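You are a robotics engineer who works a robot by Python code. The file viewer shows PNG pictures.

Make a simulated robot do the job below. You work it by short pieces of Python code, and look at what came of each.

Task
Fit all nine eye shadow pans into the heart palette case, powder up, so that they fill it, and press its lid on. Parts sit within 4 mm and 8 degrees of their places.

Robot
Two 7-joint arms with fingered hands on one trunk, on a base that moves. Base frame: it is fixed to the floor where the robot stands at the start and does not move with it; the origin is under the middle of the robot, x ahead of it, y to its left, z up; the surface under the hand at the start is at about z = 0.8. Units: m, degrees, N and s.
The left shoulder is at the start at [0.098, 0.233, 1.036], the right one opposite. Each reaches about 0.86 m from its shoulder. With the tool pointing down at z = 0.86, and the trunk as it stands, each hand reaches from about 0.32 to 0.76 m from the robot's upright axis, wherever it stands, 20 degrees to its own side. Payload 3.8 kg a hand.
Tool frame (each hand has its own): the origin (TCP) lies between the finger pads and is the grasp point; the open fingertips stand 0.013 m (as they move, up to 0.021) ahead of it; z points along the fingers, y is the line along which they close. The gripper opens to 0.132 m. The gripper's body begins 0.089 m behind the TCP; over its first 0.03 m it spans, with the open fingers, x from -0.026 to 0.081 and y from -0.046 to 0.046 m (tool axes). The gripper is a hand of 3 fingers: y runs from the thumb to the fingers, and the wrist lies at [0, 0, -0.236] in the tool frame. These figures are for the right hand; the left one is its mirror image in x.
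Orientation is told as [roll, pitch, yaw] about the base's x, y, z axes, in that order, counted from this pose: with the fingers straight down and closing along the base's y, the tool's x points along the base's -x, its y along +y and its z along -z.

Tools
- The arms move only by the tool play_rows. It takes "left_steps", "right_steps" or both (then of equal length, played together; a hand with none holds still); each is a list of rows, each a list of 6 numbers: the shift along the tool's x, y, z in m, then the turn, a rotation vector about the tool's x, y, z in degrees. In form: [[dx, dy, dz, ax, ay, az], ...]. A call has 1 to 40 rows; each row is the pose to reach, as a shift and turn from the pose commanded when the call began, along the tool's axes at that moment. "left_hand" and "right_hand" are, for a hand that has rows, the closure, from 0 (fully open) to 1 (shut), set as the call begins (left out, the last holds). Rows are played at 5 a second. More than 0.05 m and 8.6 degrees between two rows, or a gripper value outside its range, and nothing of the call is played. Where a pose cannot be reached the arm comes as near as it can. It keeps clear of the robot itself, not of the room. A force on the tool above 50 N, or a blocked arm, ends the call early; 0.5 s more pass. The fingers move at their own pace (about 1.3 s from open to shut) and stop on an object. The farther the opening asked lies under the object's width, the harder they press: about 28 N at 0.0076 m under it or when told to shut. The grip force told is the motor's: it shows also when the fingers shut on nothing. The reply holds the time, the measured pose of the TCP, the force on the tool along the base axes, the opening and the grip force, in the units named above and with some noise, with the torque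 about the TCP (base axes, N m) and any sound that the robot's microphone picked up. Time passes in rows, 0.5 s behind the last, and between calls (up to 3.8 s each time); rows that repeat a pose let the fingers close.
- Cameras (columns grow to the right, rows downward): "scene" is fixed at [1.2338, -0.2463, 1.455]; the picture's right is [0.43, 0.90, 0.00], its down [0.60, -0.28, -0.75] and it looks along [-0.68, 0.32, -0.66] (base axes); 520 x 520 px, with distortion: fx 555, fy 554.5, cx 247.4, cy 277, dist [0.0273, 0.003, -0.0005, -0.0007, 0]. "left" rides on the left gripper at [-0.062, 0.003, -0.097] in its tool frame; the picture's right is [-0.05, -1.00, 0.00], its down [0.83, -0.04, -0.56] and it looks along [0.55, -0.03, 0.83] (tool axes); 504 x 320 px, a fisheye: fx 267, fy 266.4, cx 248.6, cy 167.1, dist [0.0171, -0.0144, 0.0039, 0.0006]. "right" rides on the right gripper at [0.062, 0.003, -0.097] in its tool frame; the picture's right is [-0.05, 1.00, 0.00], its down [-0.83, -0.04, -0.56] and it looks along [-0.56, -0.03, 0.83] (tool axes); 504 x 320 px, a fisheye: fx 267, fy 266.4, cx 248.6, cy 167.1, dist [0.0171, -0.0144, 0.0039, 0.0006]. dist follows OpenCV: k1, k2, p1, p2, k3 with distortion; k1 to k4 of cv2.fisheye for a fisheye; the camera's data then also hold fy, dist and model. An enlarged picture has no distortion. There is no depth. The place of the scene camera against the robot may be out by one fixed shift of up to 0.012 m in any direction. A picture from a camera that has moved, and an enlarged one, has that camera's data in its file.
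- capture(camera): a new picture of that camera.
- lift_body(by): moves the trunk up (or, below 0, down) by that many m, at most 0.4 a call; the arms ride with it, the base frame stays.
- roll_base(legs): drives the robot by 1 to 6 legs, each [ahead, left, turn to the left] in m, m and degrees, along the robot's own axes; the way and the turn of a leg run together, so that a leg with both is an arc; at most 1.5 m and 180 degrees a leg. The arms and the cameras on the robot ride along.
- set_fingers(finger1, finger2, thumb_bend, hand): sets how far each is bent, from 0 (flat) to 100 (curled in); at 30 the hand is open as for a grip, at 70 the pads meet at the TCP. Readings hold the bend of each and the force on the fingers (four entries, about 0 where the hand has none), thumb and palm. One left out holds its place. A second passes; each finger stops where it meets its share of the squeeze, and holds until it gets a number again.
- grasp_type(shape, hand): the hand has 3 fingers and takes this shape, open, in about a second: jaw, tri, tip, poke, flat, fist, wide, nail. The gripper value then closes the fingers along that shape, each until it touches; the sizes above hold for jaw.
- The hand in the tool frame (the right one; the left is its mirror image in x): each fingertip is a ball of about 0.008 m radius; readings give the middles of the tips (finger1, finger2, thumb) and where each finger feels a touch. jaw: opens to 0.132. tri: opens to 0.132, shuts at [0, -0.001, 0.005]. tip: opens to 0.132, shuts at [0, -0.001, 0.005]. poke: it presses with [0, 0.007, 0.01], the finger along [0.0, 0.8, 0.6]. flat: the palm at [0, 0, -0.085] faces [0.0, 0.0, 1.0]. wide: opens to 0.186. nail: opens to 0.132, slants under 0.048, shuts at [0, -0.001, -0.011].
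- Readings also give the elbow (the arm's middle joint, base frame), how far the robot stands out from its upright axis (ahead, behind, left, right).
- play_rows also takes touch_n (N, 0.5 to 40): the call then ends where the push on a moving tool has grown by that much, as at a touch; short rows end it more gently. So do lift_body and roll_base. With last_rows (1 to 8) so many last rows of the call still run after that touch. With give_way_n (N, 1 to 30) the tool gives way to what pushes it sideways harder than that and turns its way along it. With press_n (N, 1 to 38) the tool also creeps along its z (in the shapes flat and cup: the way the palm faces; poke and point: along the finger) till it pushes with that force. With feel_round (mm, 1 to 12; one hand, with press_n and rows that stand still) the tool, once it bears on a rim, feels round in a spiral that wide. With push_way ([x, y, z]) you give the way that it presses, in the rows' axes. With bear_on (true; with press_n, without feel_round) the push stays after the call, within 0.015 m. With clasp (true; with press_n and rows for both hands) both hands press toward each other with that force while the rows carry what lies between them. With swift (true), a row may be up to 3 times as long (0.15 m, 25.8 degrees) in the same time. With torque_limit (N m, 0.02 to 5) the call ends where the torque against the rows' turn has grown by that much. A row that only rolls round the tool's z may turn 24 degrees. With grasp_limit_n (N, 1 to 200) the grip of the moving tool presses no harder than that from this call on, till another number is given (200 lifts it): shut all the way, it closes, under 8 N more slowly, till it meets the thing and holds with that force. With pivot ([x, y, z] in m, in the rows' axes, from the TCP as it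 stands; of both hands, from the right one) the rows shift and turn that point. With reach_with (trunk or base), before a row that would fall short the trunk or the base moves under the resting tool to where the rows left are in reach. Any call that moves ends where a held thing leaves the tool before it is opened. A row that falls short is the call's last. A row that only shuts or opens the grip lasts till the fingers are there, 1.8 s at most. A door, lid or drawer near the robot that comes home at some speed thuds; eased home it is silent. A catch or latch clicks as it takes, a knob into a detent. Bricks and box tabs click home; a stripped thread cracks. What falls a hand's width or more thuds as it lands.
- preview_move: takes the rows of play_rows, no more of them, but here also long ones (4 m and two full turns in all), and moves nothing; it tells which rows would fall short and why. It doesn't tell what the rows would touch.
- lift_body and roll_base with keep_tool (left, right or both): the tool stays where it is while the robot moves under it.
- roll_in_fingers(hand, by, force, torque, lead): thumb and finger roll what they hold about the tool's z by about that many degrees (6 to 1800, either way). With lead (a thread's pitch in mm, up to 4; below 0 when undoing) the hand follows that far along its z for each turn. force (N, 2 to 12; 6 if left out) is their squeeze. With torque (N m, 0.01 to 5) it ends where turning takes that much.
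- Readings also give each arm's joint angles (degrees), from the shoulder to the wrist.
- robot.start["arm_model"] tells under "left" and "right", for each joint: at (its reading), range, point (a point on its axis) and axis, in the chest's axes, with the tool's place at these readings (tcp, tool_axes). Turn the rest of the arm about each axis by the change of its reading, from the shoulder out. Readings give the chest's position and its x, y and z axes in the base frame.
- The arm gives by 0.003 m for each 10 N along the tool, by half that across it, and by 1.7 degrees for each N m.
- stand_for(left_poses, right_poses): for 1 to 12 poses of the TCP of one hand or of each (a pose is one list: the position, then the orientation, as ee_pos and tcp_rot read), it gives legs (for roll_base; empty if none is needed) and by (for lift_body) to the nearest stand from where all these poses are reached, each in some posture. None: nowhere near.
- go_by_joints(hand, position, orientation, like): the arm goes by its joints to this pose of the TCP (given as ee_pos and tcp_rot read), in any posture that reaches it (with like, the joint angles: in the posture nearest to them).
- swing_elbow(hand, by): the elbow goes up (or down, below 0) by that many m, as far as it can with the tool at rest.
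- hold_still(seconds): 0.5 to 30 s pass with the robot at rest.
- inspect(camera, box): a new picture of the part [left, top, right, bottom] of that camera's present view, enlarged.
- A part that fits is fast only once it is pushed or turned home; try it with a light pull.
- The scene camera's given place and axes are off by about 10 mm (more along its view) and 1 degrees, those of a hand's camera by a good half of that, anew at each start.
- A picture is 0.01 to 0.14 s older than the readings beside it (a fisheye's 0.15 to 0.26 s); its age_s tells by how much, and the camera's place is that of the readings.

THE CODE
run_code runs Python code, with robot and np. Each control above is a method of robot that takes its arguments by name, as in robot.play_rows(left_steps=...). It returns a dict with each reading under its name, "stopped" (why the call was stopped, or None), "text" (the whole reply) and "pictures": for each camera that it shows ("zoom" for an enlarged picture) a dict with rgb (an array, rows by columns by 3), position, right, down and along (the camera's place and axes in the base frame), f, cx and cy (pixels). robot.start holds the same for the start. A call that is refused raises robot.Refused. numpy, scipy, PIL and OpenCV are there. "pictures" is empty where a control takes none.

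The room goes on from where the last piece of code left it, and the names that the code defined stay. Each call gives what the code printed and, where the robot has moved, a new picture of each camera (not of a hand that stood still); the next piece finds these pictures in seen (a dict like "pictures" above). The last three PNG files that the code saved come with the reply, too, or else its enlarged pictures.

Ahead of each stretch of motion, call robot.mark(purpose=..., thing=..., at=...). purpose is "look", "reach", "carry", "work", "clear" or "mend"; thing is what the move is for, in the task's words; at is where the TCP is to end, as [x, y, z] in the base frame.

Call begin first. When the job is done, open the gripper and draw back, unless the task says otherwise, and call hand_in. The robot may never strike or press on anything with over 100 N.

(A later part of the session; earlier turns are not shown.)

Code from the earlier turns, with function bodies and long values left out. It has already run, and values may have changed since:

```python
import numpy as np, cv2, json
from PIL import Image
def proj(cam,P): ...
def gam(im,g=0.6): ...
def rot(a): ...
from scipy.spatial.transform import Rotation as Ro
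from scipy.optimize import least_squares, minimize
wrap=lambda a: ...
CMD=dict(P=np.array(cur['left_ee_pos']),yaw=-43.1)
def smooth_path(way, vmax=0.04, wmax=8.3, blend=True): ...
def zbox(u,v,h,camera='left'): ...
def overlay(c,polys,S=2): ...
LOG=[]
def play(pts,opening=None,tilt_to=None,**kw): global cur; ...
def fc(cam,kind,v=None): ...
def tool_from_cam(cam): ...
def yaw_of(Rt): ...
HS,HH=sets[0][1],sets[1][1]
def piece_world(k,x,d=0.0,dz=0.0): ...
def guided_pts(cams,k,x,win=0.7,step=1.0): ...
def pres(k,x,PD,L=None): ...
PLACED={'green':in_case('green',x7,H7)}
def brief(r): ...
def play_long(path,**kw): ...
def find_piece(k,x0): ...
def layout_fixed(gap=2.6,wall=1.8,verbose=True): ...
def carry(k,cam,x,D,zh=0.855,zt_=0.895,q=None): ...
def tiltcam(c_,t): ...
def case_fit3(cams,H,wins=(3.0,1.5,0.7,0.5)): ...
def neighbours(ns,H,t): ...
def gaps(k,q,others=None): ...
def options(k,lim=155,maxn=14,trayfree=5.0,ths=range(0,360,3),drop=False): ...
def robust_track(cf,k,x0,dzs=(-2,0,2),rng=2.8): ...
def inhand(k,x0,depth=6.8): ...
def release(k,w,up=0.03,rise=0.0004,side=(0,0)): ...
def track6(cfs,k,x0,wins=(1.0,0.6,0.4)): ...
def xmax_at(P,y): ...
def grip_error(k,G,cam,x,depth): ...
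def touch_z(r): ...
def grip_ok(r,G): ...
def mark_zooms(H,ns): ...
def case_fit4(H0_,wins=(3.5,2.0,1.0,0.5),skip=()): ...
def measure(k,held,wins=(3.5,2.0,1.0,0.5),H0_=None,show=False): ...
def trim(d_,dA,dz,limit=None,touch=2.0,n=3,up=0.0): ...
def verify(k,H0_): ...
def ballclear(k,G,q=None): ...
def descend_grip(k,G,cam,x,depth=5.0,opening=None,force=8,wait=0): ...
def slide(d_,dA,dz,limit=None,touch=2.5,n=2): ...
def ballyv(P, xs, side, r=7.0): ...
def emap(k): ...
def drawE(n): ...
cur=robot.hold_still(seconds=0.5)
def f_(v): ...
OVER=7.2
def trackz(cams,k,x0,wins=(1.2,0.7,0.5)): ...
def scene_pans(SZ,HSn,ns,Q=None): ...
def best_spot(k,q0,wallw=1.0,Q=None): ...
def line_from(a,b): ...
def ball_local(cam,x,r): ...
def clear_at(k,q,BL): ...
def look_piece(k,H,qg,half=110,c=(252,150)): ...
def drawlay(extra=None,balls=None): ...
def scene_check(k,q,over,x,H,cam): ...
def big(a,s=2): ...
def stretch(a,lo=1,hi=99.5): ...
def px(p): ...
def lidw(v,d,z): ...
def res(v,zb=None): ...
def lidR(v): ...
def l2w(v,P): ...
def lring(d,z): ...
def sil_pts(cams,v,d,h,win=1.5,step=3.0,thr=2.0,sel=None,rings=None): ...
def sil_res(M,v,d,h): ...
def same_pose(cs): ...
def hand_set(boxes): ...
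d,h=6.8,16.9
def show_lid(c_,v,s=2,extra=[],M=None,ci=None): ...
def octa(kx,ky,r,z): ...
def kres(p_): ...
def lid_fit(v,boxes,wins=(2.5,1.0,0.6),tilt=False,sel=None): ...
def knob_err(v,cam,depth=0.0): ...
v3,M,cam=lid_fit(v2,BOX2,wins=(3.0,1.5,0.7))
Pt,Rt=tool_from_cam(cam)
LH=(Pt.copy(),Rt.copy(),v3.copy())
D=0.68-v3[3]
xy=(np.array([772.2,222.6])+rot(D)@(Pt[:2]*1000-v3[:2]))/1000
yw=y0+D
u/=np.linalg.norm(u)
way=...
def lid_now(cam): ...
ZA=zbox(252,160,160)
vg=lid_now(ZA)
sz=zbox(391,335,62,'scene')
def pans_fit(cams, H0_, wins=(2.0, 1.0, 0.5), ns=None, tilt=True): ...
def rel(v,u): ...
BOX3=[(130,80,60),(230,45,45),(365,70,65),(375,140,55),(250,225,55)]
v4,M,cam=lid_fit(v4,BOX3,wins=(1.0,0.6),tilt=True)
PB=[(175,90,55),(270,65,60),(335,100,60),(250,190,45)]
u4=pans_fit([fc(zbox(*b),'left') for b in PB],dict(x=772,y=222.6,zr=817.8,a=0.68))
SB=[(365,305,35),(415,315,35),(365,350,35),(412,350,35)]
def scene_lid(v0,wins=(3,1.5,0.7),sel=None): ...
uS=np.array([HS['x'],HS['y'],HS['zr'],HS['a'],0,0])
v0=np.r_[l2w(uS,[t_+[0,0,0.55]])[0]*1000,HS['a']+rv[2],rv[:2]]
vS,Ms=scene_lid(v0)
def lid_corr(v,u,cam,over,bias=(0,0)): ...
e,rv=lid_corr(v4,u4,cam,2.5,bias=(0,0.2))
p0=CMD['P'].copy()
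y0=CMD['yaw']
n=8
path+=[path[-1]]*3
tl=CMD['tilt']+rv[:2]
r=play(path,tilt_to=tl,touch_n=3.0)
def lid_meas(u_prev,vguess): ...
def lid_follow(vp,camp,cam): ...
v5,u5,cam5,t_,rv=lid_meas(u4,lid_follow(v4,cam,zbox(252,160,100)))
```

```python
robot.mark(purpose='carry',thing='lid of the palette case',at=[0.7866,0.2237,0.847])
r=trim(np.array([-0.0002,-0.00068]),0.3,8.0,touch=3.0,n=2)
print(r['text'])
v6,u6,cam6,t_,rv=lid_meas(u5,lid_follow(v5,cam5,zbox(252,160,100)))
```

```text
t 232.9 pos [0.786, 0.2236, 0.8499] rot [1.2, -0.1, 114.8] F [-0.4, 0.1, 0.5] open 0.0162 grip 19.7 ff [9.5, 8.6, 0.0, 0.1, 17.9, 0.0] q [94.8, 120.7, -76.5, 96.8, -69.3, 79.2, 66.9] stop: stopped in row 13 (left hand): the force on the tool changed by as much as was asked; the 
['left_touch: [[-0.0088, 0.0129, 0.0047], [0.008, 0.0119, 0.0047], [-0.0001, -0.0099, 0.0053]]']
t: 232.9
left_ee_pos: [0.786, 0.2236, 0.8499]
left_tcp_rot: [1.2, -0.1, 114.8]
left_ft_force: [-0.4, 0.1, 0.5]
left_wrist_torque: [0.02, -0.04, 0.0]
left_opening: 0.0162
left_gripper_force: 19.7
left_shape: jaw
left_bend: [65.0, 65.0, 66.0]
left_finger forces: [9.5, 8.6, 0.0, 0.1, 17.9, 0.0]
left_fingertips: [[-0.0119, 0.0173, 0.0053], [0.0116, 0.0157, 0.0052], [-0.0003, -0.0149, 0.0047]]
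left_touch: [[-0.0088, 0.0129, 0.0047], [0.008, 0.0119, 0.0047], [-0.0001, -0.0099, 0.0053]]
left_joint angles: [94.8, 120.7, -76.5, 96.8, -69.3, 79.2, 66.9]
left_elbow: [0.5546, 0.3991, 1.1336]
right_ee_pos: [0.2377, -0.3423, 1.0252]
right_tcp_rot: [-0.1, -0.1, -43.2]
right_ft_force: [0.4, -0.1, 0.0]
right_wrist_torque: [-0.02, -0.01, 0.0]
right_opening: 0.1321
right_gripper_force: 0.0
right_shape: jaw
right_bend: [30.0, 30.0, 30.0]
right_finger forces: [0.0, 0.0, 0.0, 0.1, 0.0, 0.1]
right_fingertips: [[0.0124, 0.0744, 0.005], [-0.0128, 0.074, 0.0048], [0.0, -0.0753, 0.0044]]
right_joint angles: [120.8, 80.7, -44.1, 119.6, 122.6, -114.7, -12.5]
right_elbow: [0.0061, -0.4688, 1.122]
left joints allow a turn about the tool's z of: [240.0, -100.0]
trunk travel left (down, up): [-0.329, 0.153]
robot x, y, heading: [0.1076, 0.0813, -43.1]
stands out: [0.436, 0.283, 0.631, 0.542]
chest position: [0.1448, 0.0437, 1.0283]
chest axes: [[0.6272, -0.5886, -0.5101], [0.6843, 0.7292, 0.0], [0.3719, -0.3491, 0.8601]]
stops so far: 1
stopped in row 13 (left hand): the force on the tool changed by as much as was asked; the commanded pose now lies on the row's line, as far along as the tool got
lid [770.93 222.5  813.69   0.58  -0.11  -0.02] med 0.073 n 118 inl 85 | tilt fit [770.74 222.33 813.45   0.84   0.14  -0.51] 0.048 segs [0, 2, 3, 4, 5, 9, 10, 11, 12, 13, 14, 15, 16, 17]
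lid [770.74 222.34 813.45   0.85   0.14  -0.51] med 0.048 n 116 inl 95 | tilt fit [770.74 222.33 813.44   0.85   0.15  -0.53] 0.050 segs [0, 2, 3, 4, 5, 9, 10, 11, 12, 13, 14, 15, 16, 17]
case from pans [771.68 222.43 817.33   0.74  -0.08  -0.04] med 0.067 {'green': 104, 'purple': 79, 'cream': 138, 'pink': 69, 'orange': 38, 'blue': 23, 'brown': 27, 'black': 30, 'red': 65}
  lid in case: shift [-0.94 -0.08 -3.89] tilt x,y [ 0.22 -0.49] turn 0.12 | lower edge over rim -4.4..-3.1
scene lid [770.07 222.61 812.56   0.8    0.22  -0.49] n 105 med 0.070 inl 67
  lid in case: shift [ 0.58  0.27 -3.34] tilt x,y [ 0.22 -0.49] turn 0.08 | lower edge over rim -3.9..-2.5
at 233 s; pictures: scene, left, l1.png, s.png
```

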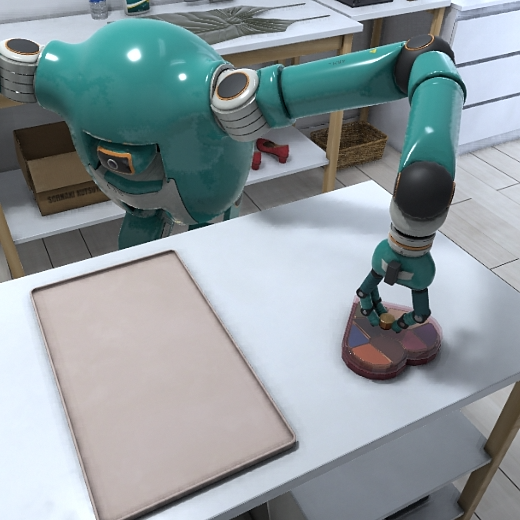

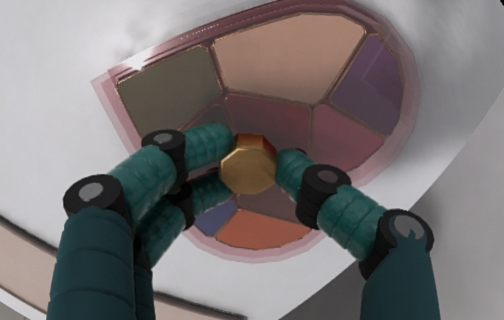

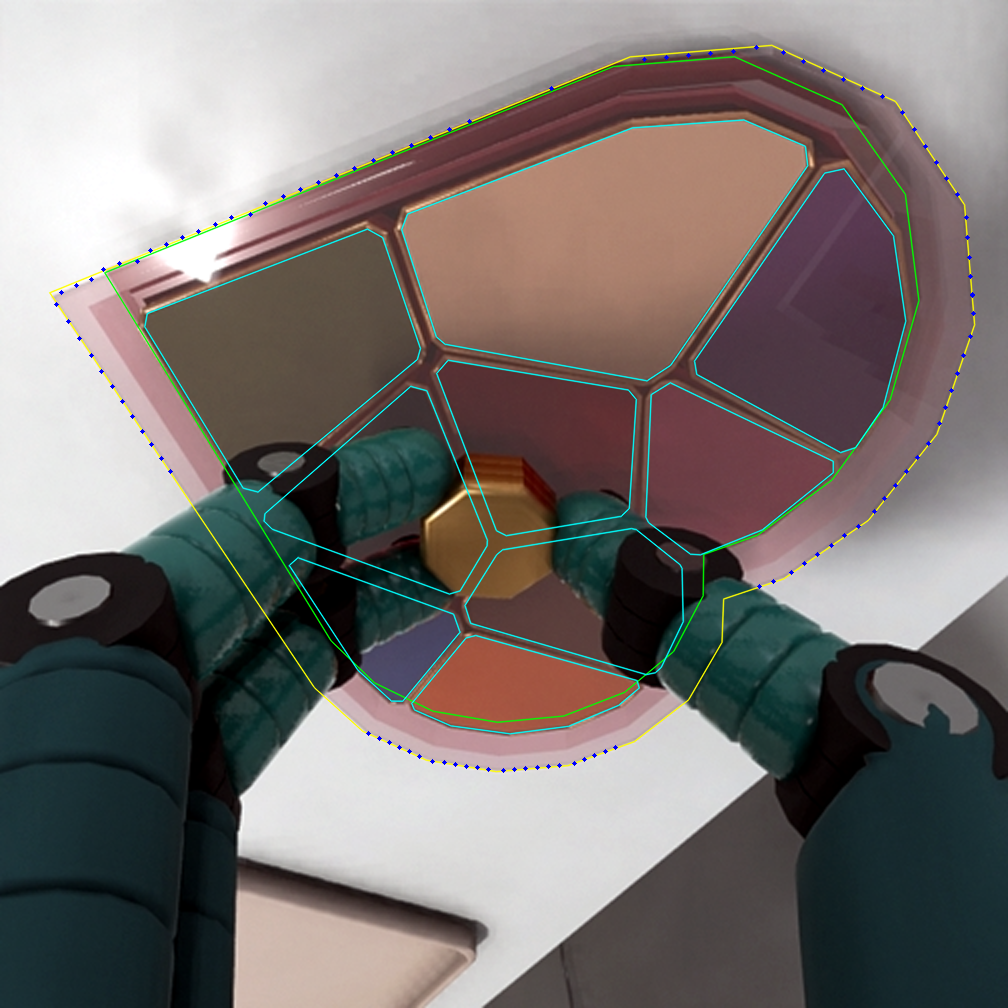

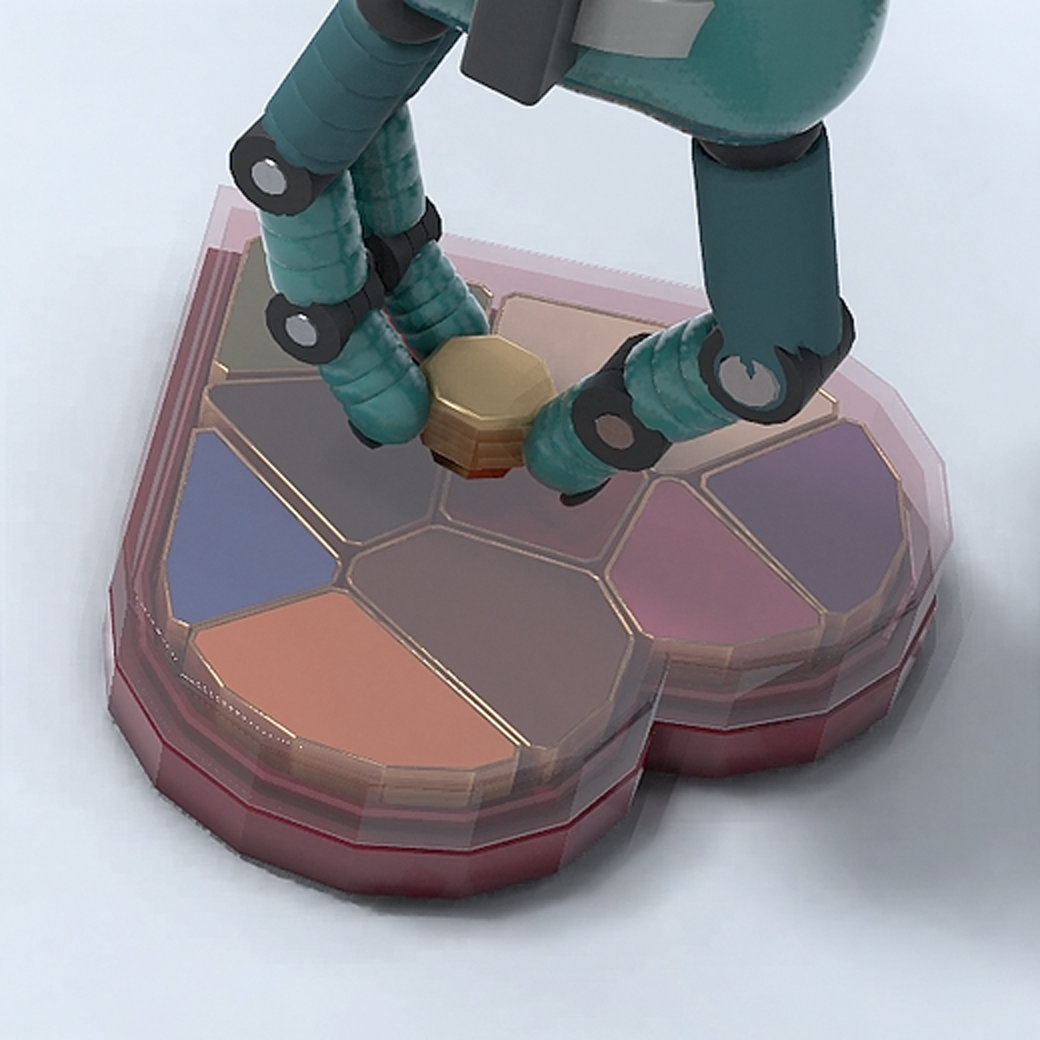

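```python
robot.mark(purpose='work',thing='lid of the palette case',at=[0.786,0.2236,0.847])
z_before=cur['left_ee_pos'][2]
cur=robot.play_rows(left_steps=[[0,0,0,0,0,0]]*10,press_n=20); LOG.append(cur['text'])
print('\n'.join(l for l in cur['text'].split('\n') if not l.startswith(('right_','chest','trunk','robot x','stands'))))
v7,u7,cam7,t_,rv=lid_meas(u6,v6+[0,0,-0.7,0,0,0])
```

```text
t: 235.2
left_ee_pos: [0.7872, 0.2231, 0.8458]
left_tcp_rot: [1.1, 0.1, 114.8]
left_ft_force: [1.2, 2.9, 17.3]
left_mean force: [0.44, 2.35, 15.81]
left_wrist_torque: [0.04, 0.04, -0.01]
left_opening: 0.02
left_gripper_force: 20.3
left_shape: jaw
left_bend: [65.0, 65.0, 65.0]
left_finger forces: [13.0, 10.7, 0.0, 0.0, 23.9, 0.0]
left_fingertips: [[-0.0122, 0.0176, 0.004], [0.0119, 0.0166, 0.0036], [0.0005, -0.0145, 0.0038]]
left_touch: [[-0.0084, 0.0127, 0.0036], [0.0081, 0.0122, 0.0045], [-0.0001, -0.0092, 0.0035]]
left_joint angles: [94.2, 120.7, -76.8, 96.7, -69.2, 78.2, 66.7]
left_elbow: [0.5546, 0.3991, 1.1336]
left joints allow a turn about the tool's z of: [240.0, -100.0]
heard: snap
stops so far: 1
lid [770.38 221.77 811.73   0.85   0.15  -0.53] med 0.055 n 114 inl 101 | tilt fit [770.46 221.88 811.84   0.77   0.06  -0.31] 0.036 segs [0, 2, 3, 4, 5, 9, 10, 11, 12, 13, 14, 15, 16, 17]
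lid [770.47 221.88 811.84   0.77   0.06  -0.31] med 0.040 n 117 inl 106 | tilt fit [770.46 221.87 811.84   0.77   0.07  -0.31] 0.038 segs [0, 2, 3, 4, 5, 9, 10, 11, 12, 13, 14, 15, 16, 17]
case from pans [771.19 221.57 816.94   0.62  -0.14   0.08] med 0.068 {'green': 99, 'purple': 74, 'cream': 139, 'pink': 65, 'orange': 35, 'blue': 20, 'brown': 28, 'black': 27, 'red': 66}
  lid in case: shift [-0.71  0.32 -5.1 ] tilt x,y [ 0.2 -0.4] turn 0.16 | lower edge over rim -5.6..-4.4
scene lid [769.85 222.69 811.35   0.74   0.2   -0.4 ] n 107 med 0.051 inl 70
  lid in case: shift [ 0.36  0.35 -4.55] tilt x,y [ 0.19 -0.4 ] turn 0.02 | lower edge over rim -5.0..-3.9
at 235 s; pictures: scene, left, l1.png, s.png
```

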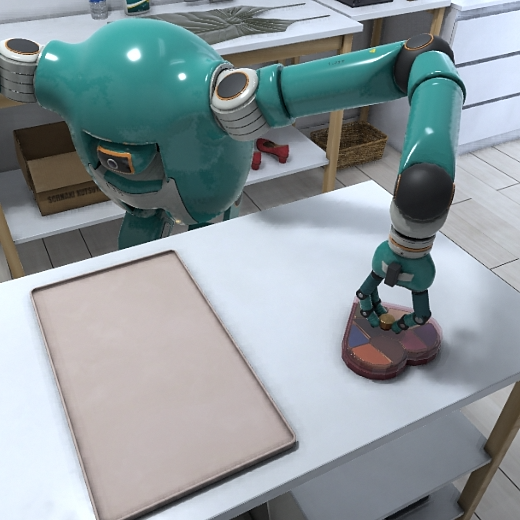

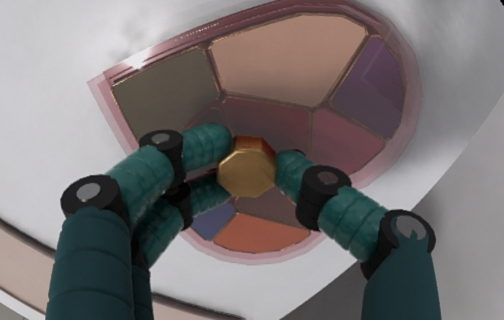

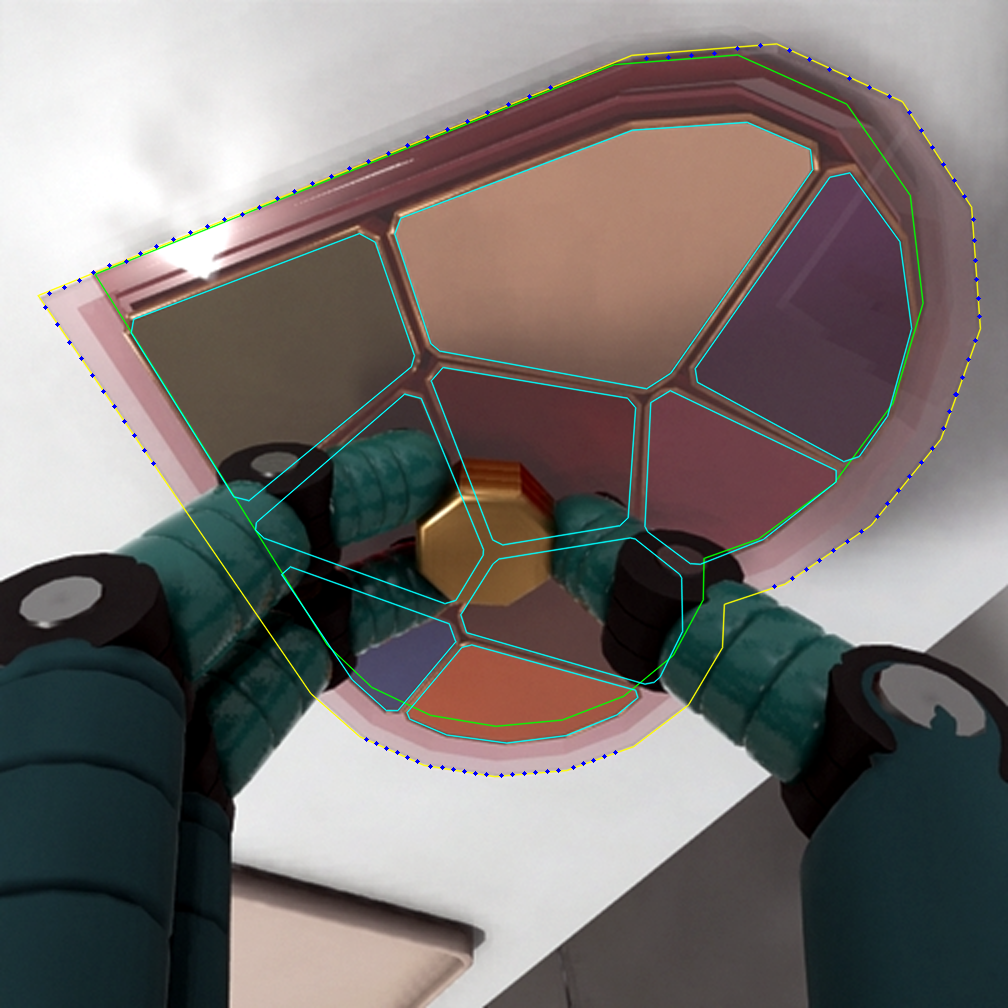

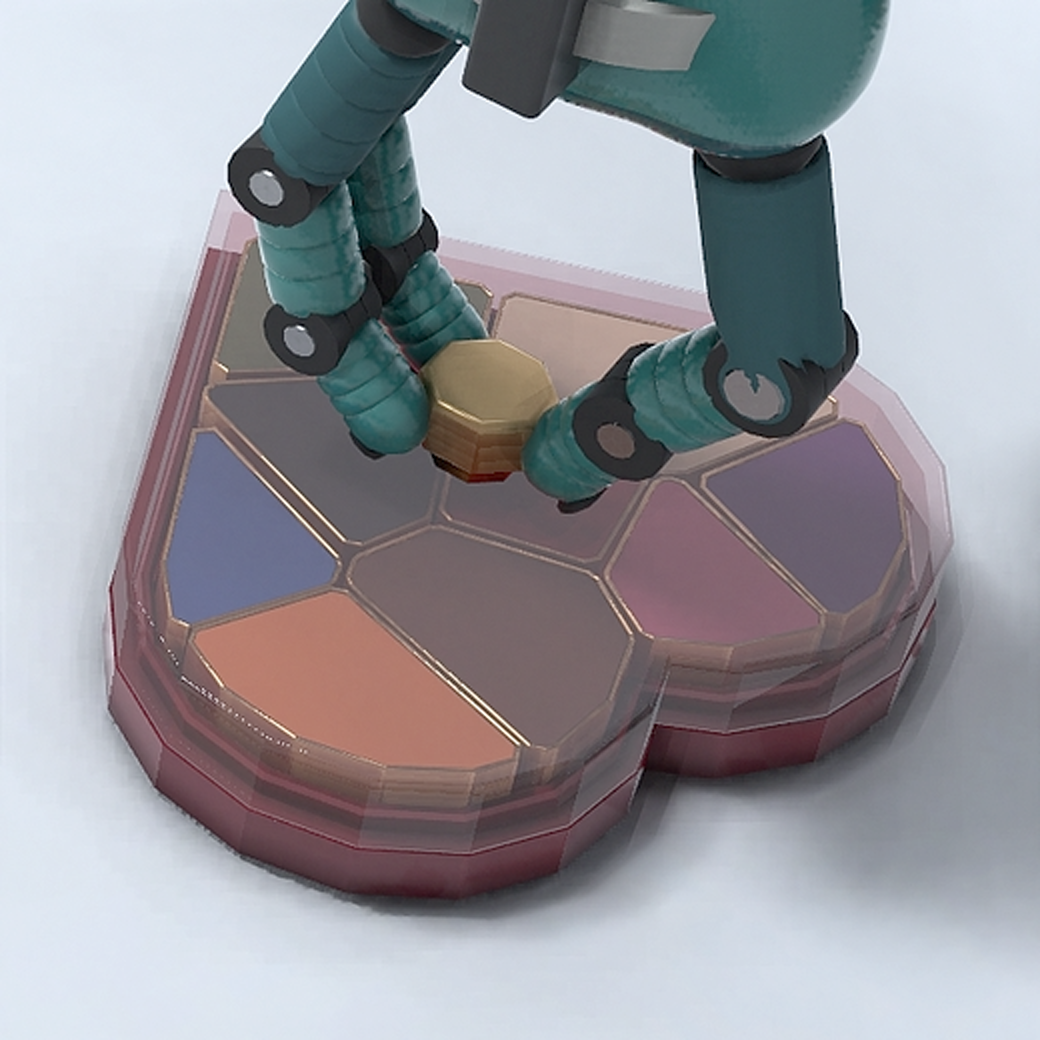

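```python
c_=robot.capture(camera='scene'); print([k_ for k_ in c_.keys()][:40]); print(c_['text'][:900])
```

```text
['stopped', 'text', 'taken', 'pictures']
taken
at 235 s; pictures: none, as the robot has not moved
```

```python
robot.mark(purpose='work',thing='lid of the palette case',at=[0.786,0.2236,0.851])
rows=[[0,0,-0.0007*i,0,0,0] for i in range(1,8)]+[[0,0,-0.0049,0,0,0]]*2
cur=robot.play_rows(left_steps=rows,touch_n=2.5); LOG.append(cur['text'])
print('\n'.join(l for l in cur['text'].split('\n') if not l.startswith(('right_','chest','trunk','robot x','stands'))))
v8,u8,cam8,t_,rv=lid_meas(u7,v7)
```

```text
t: 237.2
left_ee_pos: [0.7872, 0.2231, 0.8463]
left_tcp_rot: [1.2, 0.0, 114.7]
left_ft_force: [-0.1, 1.8, 9.6]
left_mean force: [-0.24, 1.49, 10.03]
left_wrist_torque: [0.02, 0.02, 0.01]
left_opening: 0.0199
left_gripper_force: 20.0
left_shape: jaw
left_bend: [65.0, 65.0, 65.0]
left_finger forces: [12.1, 10.7, 0.0, 0.1, 22.0, 0.1]
left_fingertips: [[-0.0122, 0.0176, 0.004], [0.0119, 0.0166, 0.0036], [0.0005, -0.0145, 0.0038]]
left_touch: [[-0.0088, 0.0126, 0.0042], [0.0081, 0.0122, 0.0043], [0.0, -0.0084, 0.0039]]
left_joint angles: [94.1, 120.7, -76.6, 96.7, -69.1, 78.4, 66.6]
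left_elbow: [0.5546, 0.3991, 1.1336]
left joints allow a turn about the tool's z of: [240.0, -100.0]
stops so far: 1
lid [771.28 223.12 812.28   0.73   0.07  -0.31] med 0.051 n 116 inl 106 | tilt fit [771.23 223.06 812.22   0.79   0.11  -0.45] 0.038 segs [0, 2, 3, 4, 5, 9, 10, 11, 12, 13, 14, 15, 16, 17]
lid [771.23 223.06 812.22   0.78   0.11  -0.45] med 0.039 n 114 inl 104 | tilt fit [771.23 223.07 812.22   0.78   0.11  -0.44] 0.038 segs [0, 2, 3, 4, 5, 9, 10, 11, 12, 13, 14, 15, 16, 17]
case from pans [771.89 222.78 817.31   0.61  -0.07  -0.06] med 0.066 {'green': 98, 'purple': 74, 'cream': 140, 'pink': 65, 'orange': 35, 'blue': 20, 'brown': 29, 'black': 27, 'red': 66}
  lid in case: shift [-0.66  0.3  -5.09] tilt x,y [ 0.17 -0.39] turn 0.18 | lower edge over rim -5.5..-4.4
scene lid [769.83 222.68 811.36   0.74   0.17  -0.39] n 110 med 0.060 inl 68
  lid in case: shift [ 0.34  0.34 -4.54] tilt x,y [ 0.17 -0.39] turn 0.02 | lower edge over rim -5.0..-3.9
at 237 s; pictures: scene, l1.png, s.png
```

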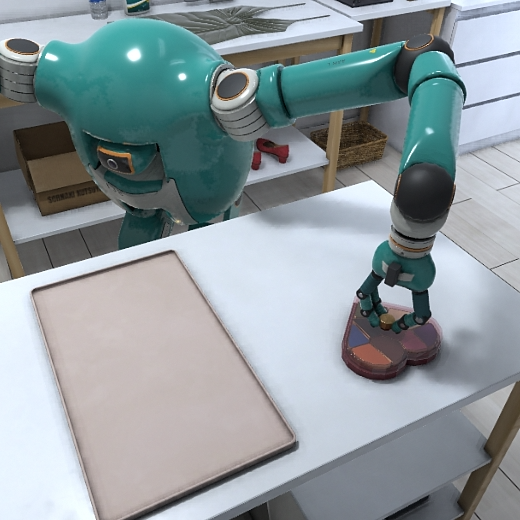

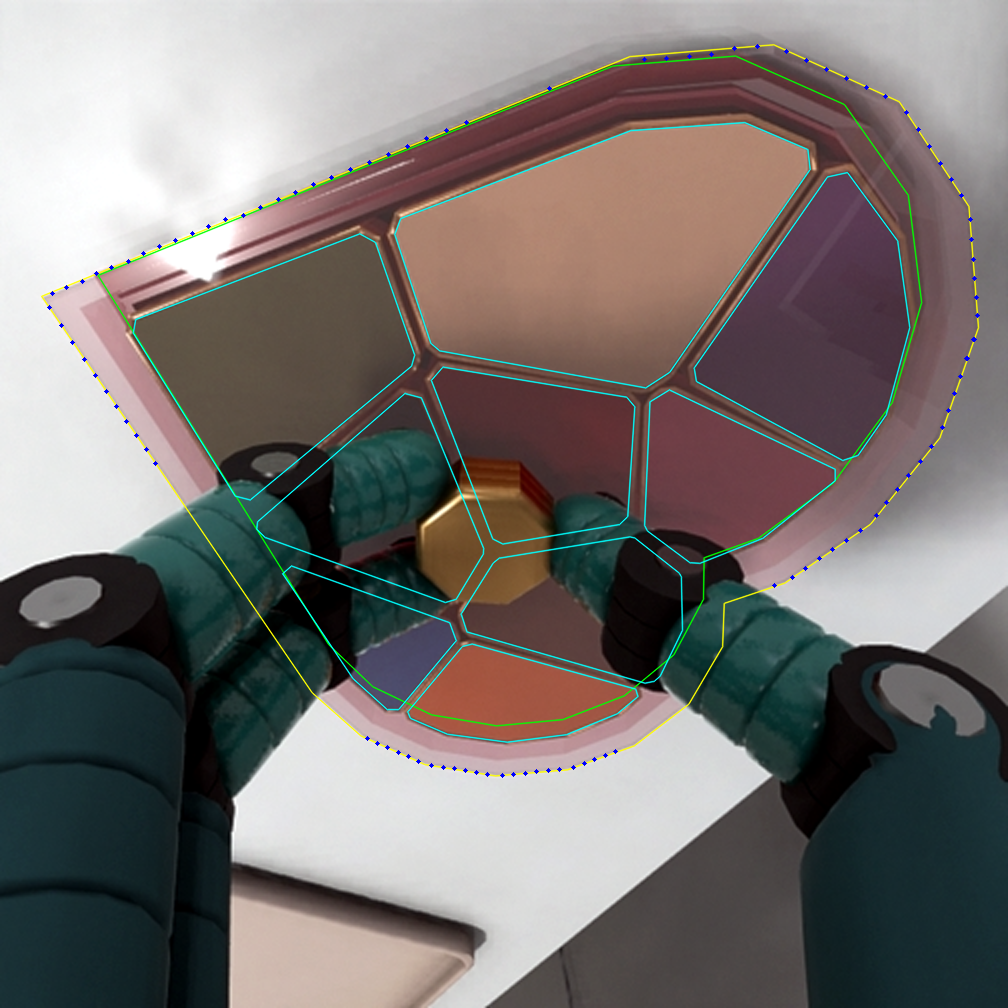

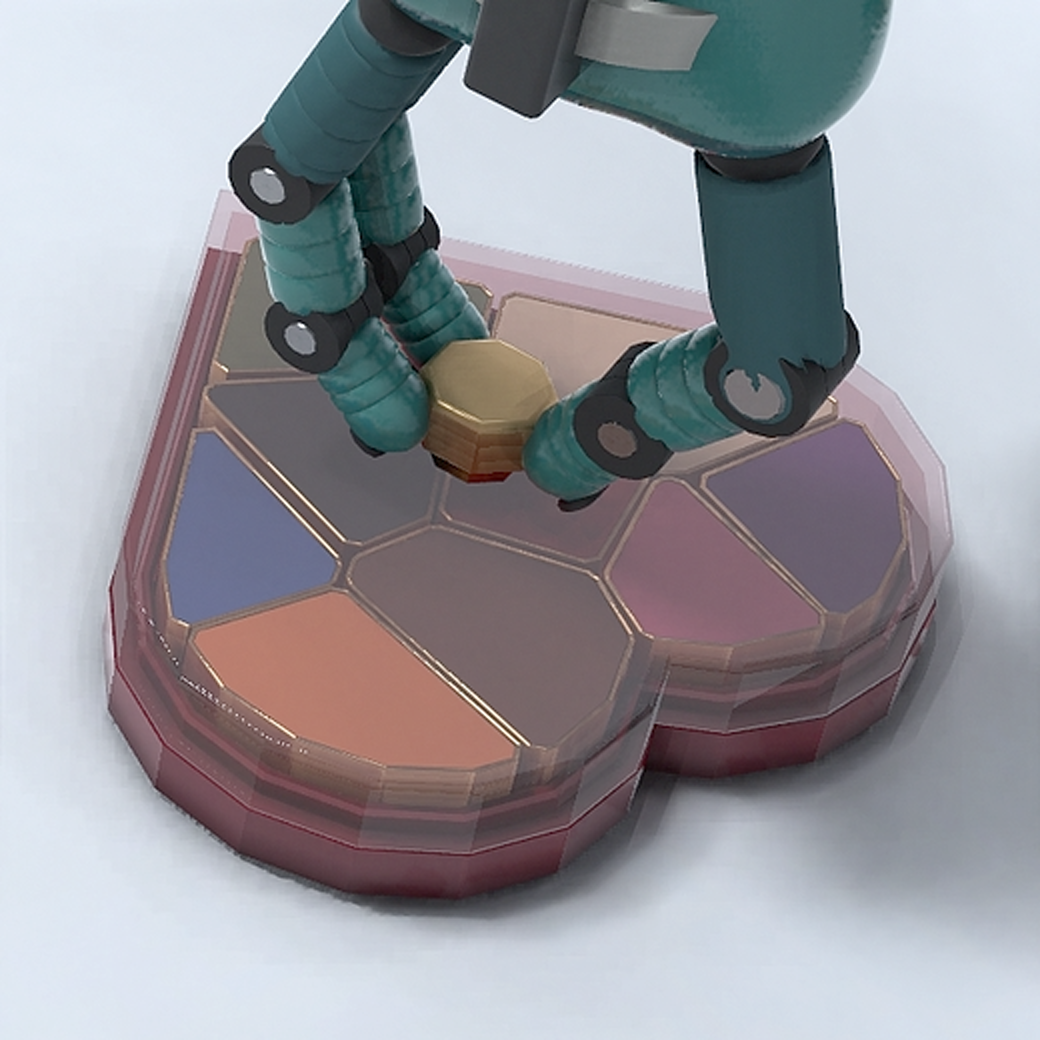

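```python
rows=[[0,0,-0.0013*i,0,0,0] for i in range(1,6)]+[[0,0,-0.0065,0,0,0]]*4
cur=robot.play_rows(left_steps=rows,touch_n=3.0); LOG.append(cur['text'])
print('\n'.join(l for l in cur['text'].split('\n') if not l.startswith(('right_','chest','trunk','robot x','stands'))))
v8,u8,cam8,t_,rv=lid_meas(u8,v8)
```

```text
t: 239.2
left_ee_pos: [0.7872, 0.2237, 0.8474]
left_tcp_rot: [1.4, -0.2, 114.8]
left_ft_force: [1.3, 2.3, -1.3]
left_mean force: [1.43, 2.17, -1.72]
left_wrist_torque: [0.0, -0.04, 0.02]
left_opening: 0.0197
left_gripper_force: 20.2
left_shape: jaw
left_bend: [65.0, 65.0, 65.0]
left_finger forces: [9.9, 8.7, 0.0, 0.0, 19.4, 0.1]
left_fingertips: [[-0.0116, 0.0177, 0.0038], [0.0119, 0.0166, 0.0036], [0.0005, -0.0145, 0.0038]]
left_touch: [[-0.0099, 0.0126, 0.0037], [0.0088, 0.0124, 0.004], [-0.0003, -0.0092, 0.0034]]
left_joint angles: [94.0, 120.6, -76.2, 96.7, -69.1, 78.9, 66.8]
left_elbow: [0.5555, 0.4012, 1.1336]
left joints allow a turn about the tool's z of: [240.0, -100.0]
stops so far: 1
lid [771.74 221.46 812.72   0.92   0.11  -0.44] med 0.043 n 115 inl 106 | tilt fit [771.76 221.49 812.75   0.89   0.1   -0.38] 0.037 segs [0, 2, 3, 4, 5, 9, 10, 11, 12, 13, 14, 15, 16, 17]
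lid [771.76 221.49 812.75   0.89   0.1   -0.38] med 0.034 n 118 inl 109 | tilt fit [771.75 221.48 812.75   0.89   0.11  -0.39] 0.035 segs [0, 2, 3, 4, 5, 9, 10, 11, 12, 13, 14, 15, 16, 17]
case from pans [772.36 221.22 817.85   0.68  -0.08  -0.03] med 0.065 {'green': 101, 'purple': 78, 'cream': 139, 'pink': 65, 'orange': 36, 'blue': 21, 'brown': 29, 'black': 28, 'red': 67}
  lid in case: shift [-0.6   0.28 -5.1 ] tilt x,y [ 0.18 -0.36] turn 0.21 | lower edge over rim -5.5..-4.5
scene lid [769.83 222.66 811.35   0.74   0.18  -0.36] n 109 med 0.049 inl 68
  lid in case: shift [ 0.34  0.32 -4.55] tilt x,y [ 0.18 -0.36] turn 0.03 | lower edge over rim -5.0..-3.9
at 239 s; pictures: scene, l1.png, s.png
```

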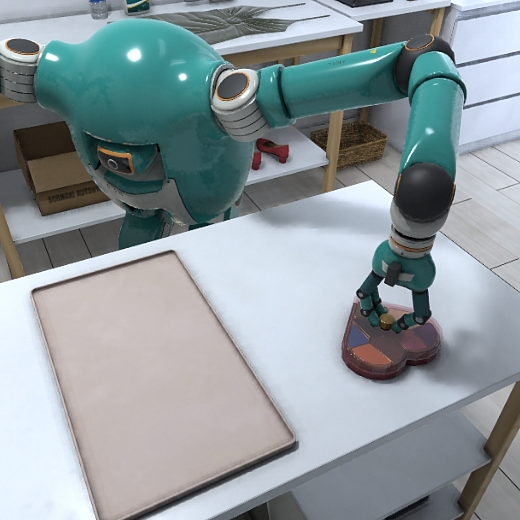

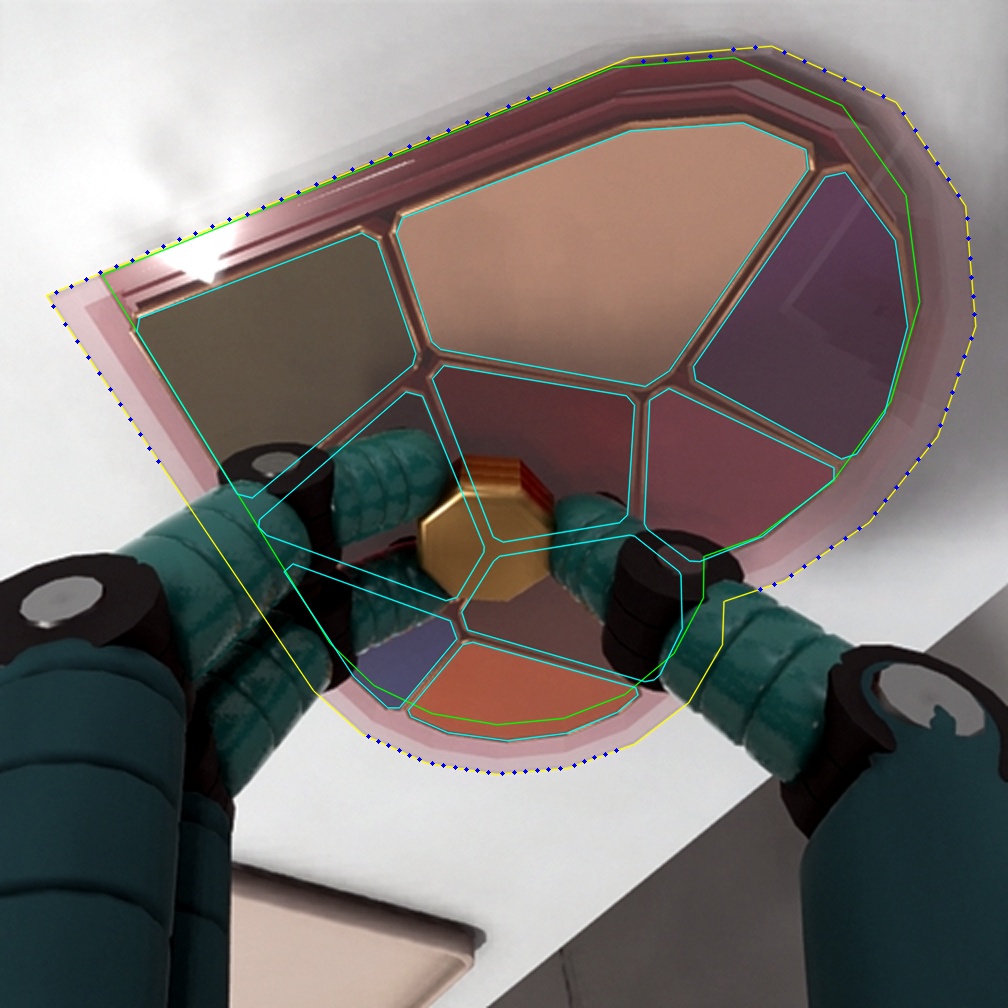

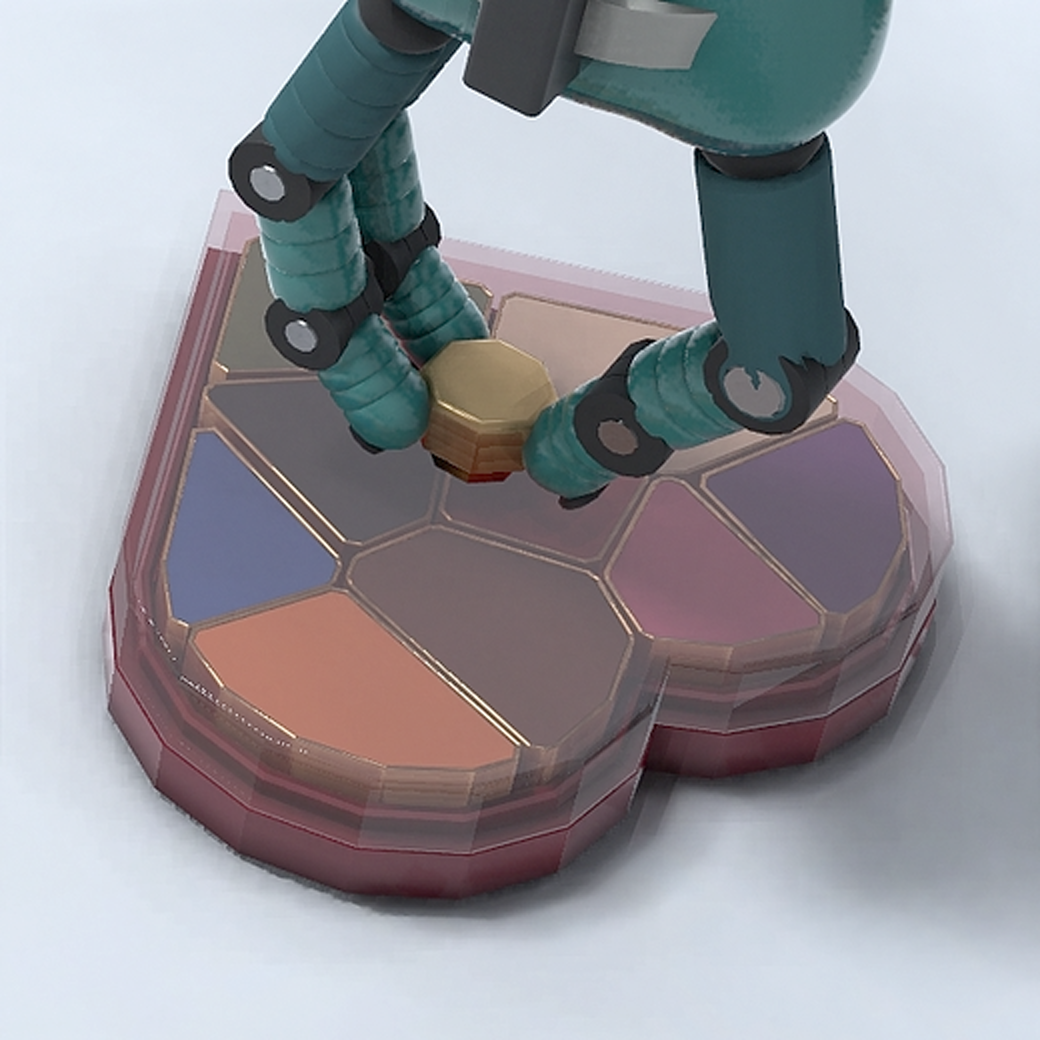

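```python
CMD['P']=np.array(cur['left_ee_pos'])+[0,0,0.001]; CMD['yaw']=114.8
p=CMD['P'].copy(); yw=CMD['yaw']; end=np.array([0.70,0.215,0.98])
robot.mark(purpose='clear',thing='lid of the palette case',at=[float(v_) for v_ in end])
path=[np.r_[p,yw]]*2+[np.r_[p+[0,0,dz],yw] for dz in (0.004,0.012,0.025)]
r=play(path,opening=0.042)
p=CMD['P'].copy()
path=smooth_path([(p,yw),(p+[0,0,0.05],yw),(end,yw)],vmax=0.035); path+=[path[-1]]*2
r=play(path,opening=0.132,tilt_to=[0,0])
sz=zbox(391,338,58,'scene'); Image.fromarray(big(gam(sz['rgb'],0.75))).save('s.png')
vS,Ms=scene_lid(np.array([769.83,222.66,811.35,0.74,0,0]),wins=(1.5,0.7)); rel(vS,uS)
SZ=[fc(zbox(u_,v_,30,'scene'),'scene') for u_,v_ in ((370,325),(370,355),(412,322),(412,350),(391,338))]
outS=scene_pans(SZ,HS,list(PLACED))
c=proj(fc(robot.capture(camera='left')['pictures']['left'],'left'),[0.78,0.222,0.824])[0]; print(c)
Image.fromarray(big(gam(zbox(c[0],c[1],110)['rgb'],0.8))).save('l1.png')
```

```text
t 241.6 pos [0.7861, 0.2247, 0.8729] rot [1.5, -0.2, 114.8] F [0.6, 0.0, 0.4] open 0.0426 grip 0.1 ff [0.1, 0.1, 0.0, 0.0, 0.1, 0.0] q [94.9, 121.5, -73.1, 96.0, -68.6, 83.2, 66.6] stop: None
t 243.6 pos [0.6983, 0.2126, 0.9798] rot [-0.1, 0.2, 114.7] F [0.1, -0.5, 0.0] open 0.1313 grip 0.0 ff [0.0, 0.0, 0.1, 0.0, 0.0, 0.0] q [101.7, 131.4, -58.2, 110.1, -62.8, 99.1, 78.5] stop: None
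scene lid [769.74 222.55 811.35   0.85   0.     0.  ] n 132 med 0.071 inl 96
  lid in case: shift [ 0.24  0.22 -4.55] tilt x,y [0. 0.] turn 0.13 | lower edge over rim -4.6..-4.6
   green [-100.57  -32.93    2.34] noted [-100.49  -32.9     2.33] good 186 of 204 edges 7 wall -0.10
   purple [-170.47   45.82   50.52] noted [-170.33   46.05   50.36] good 275 of 283 edges 9 wall -0.14
   cream [145.56   5.72  44.91] noted [145.34   5.77  44.81] good 282 of 348 edges 7 wall -0.26
   pink [64.4  52.61 23.47] noted [64.62 52.85 23.18] good 198 of 319 edges 6 wall 1.48
   orange [168.69  42.06 -53.92] noted [168.39  42.13 -54.17] good 226 of 337 edges 8 wall 0.23
   blue [-166.6     5.26  -51.93] noted [-166.72    5.33  -52.01] good 217 of 274 edges 6 wall -0.26
   brown [ 30.52  47.79 -15.97] noted [ 30.75  47.97 -16.25] good 298 of 470 edges 8 wall 0.19
   black [-176.79   -7.58  -17.96] noted [-176.94   -7.27  -17.79] good 236 of 253 edges 6 wall -0.27
   red [-176.69   14.35    8.11] noted [-176.89   14.68    7.9 ] good 189 of 261 edges 6 wall 20.72
[327.2045852  107.53759661]
at 244 s; pictures: scene, left, s.png, l1.png
```

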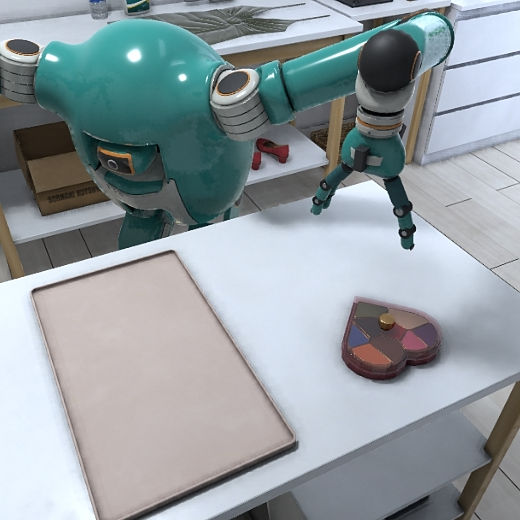

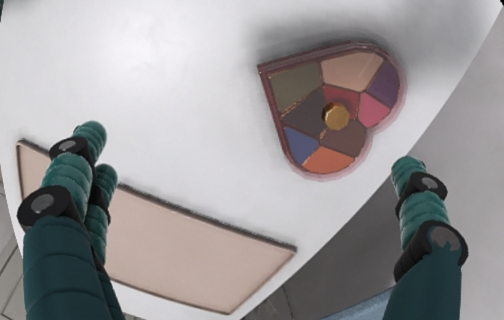

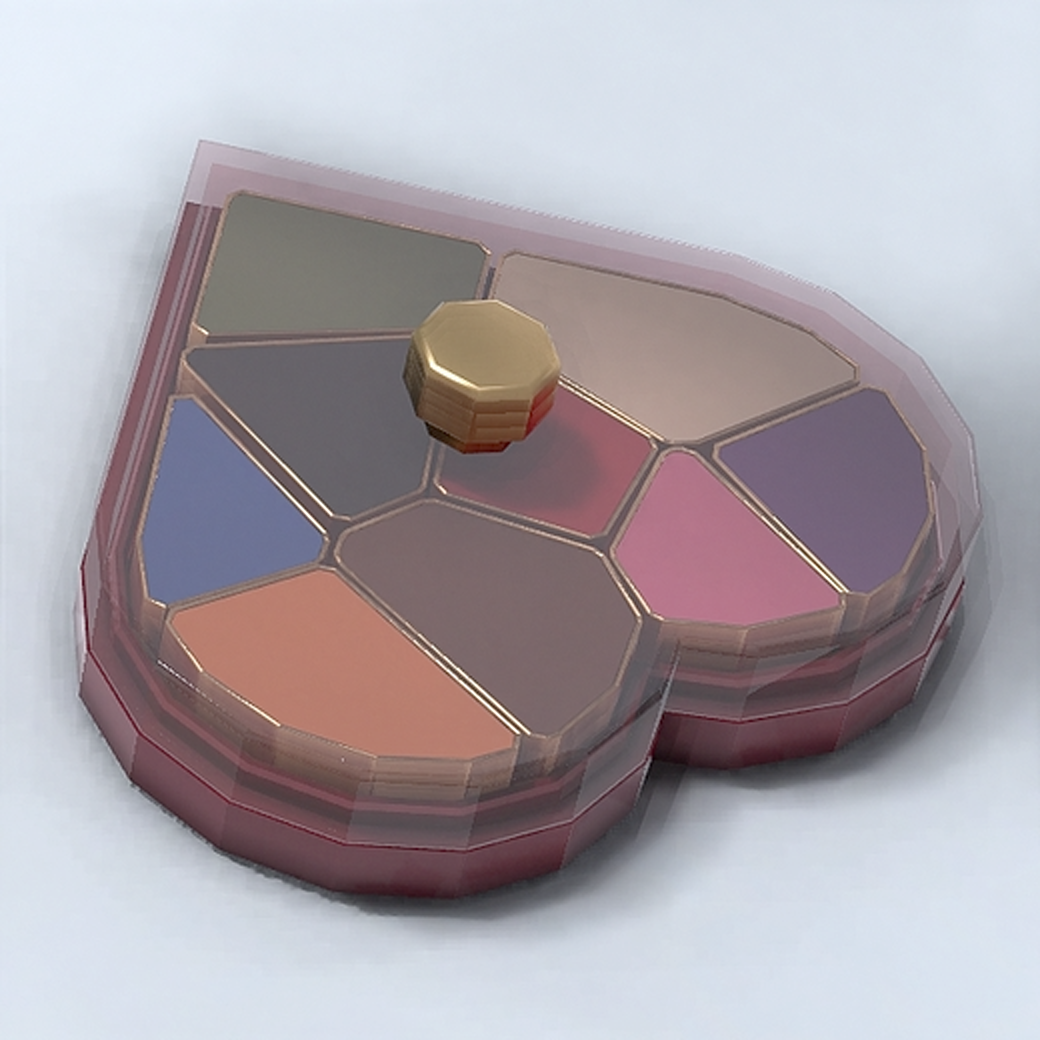

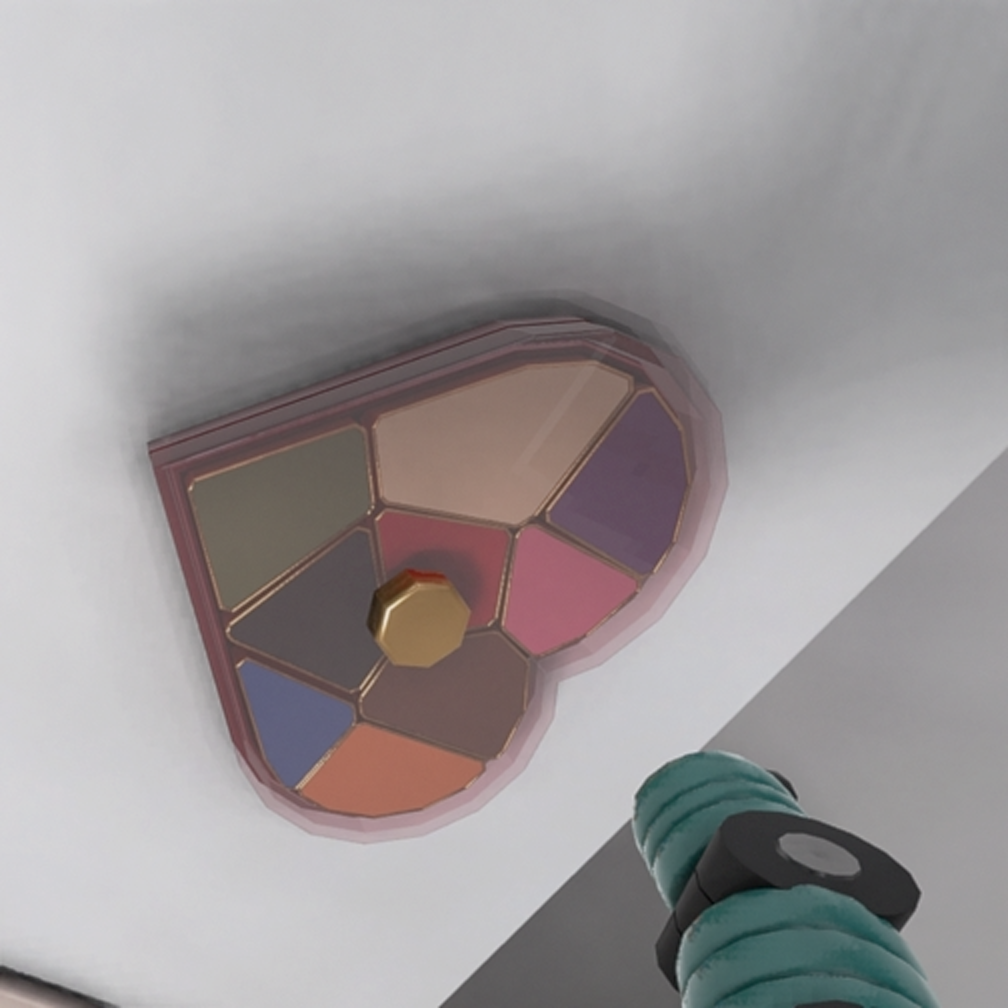

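Request:
hand_in()

```text
Handed in.
```

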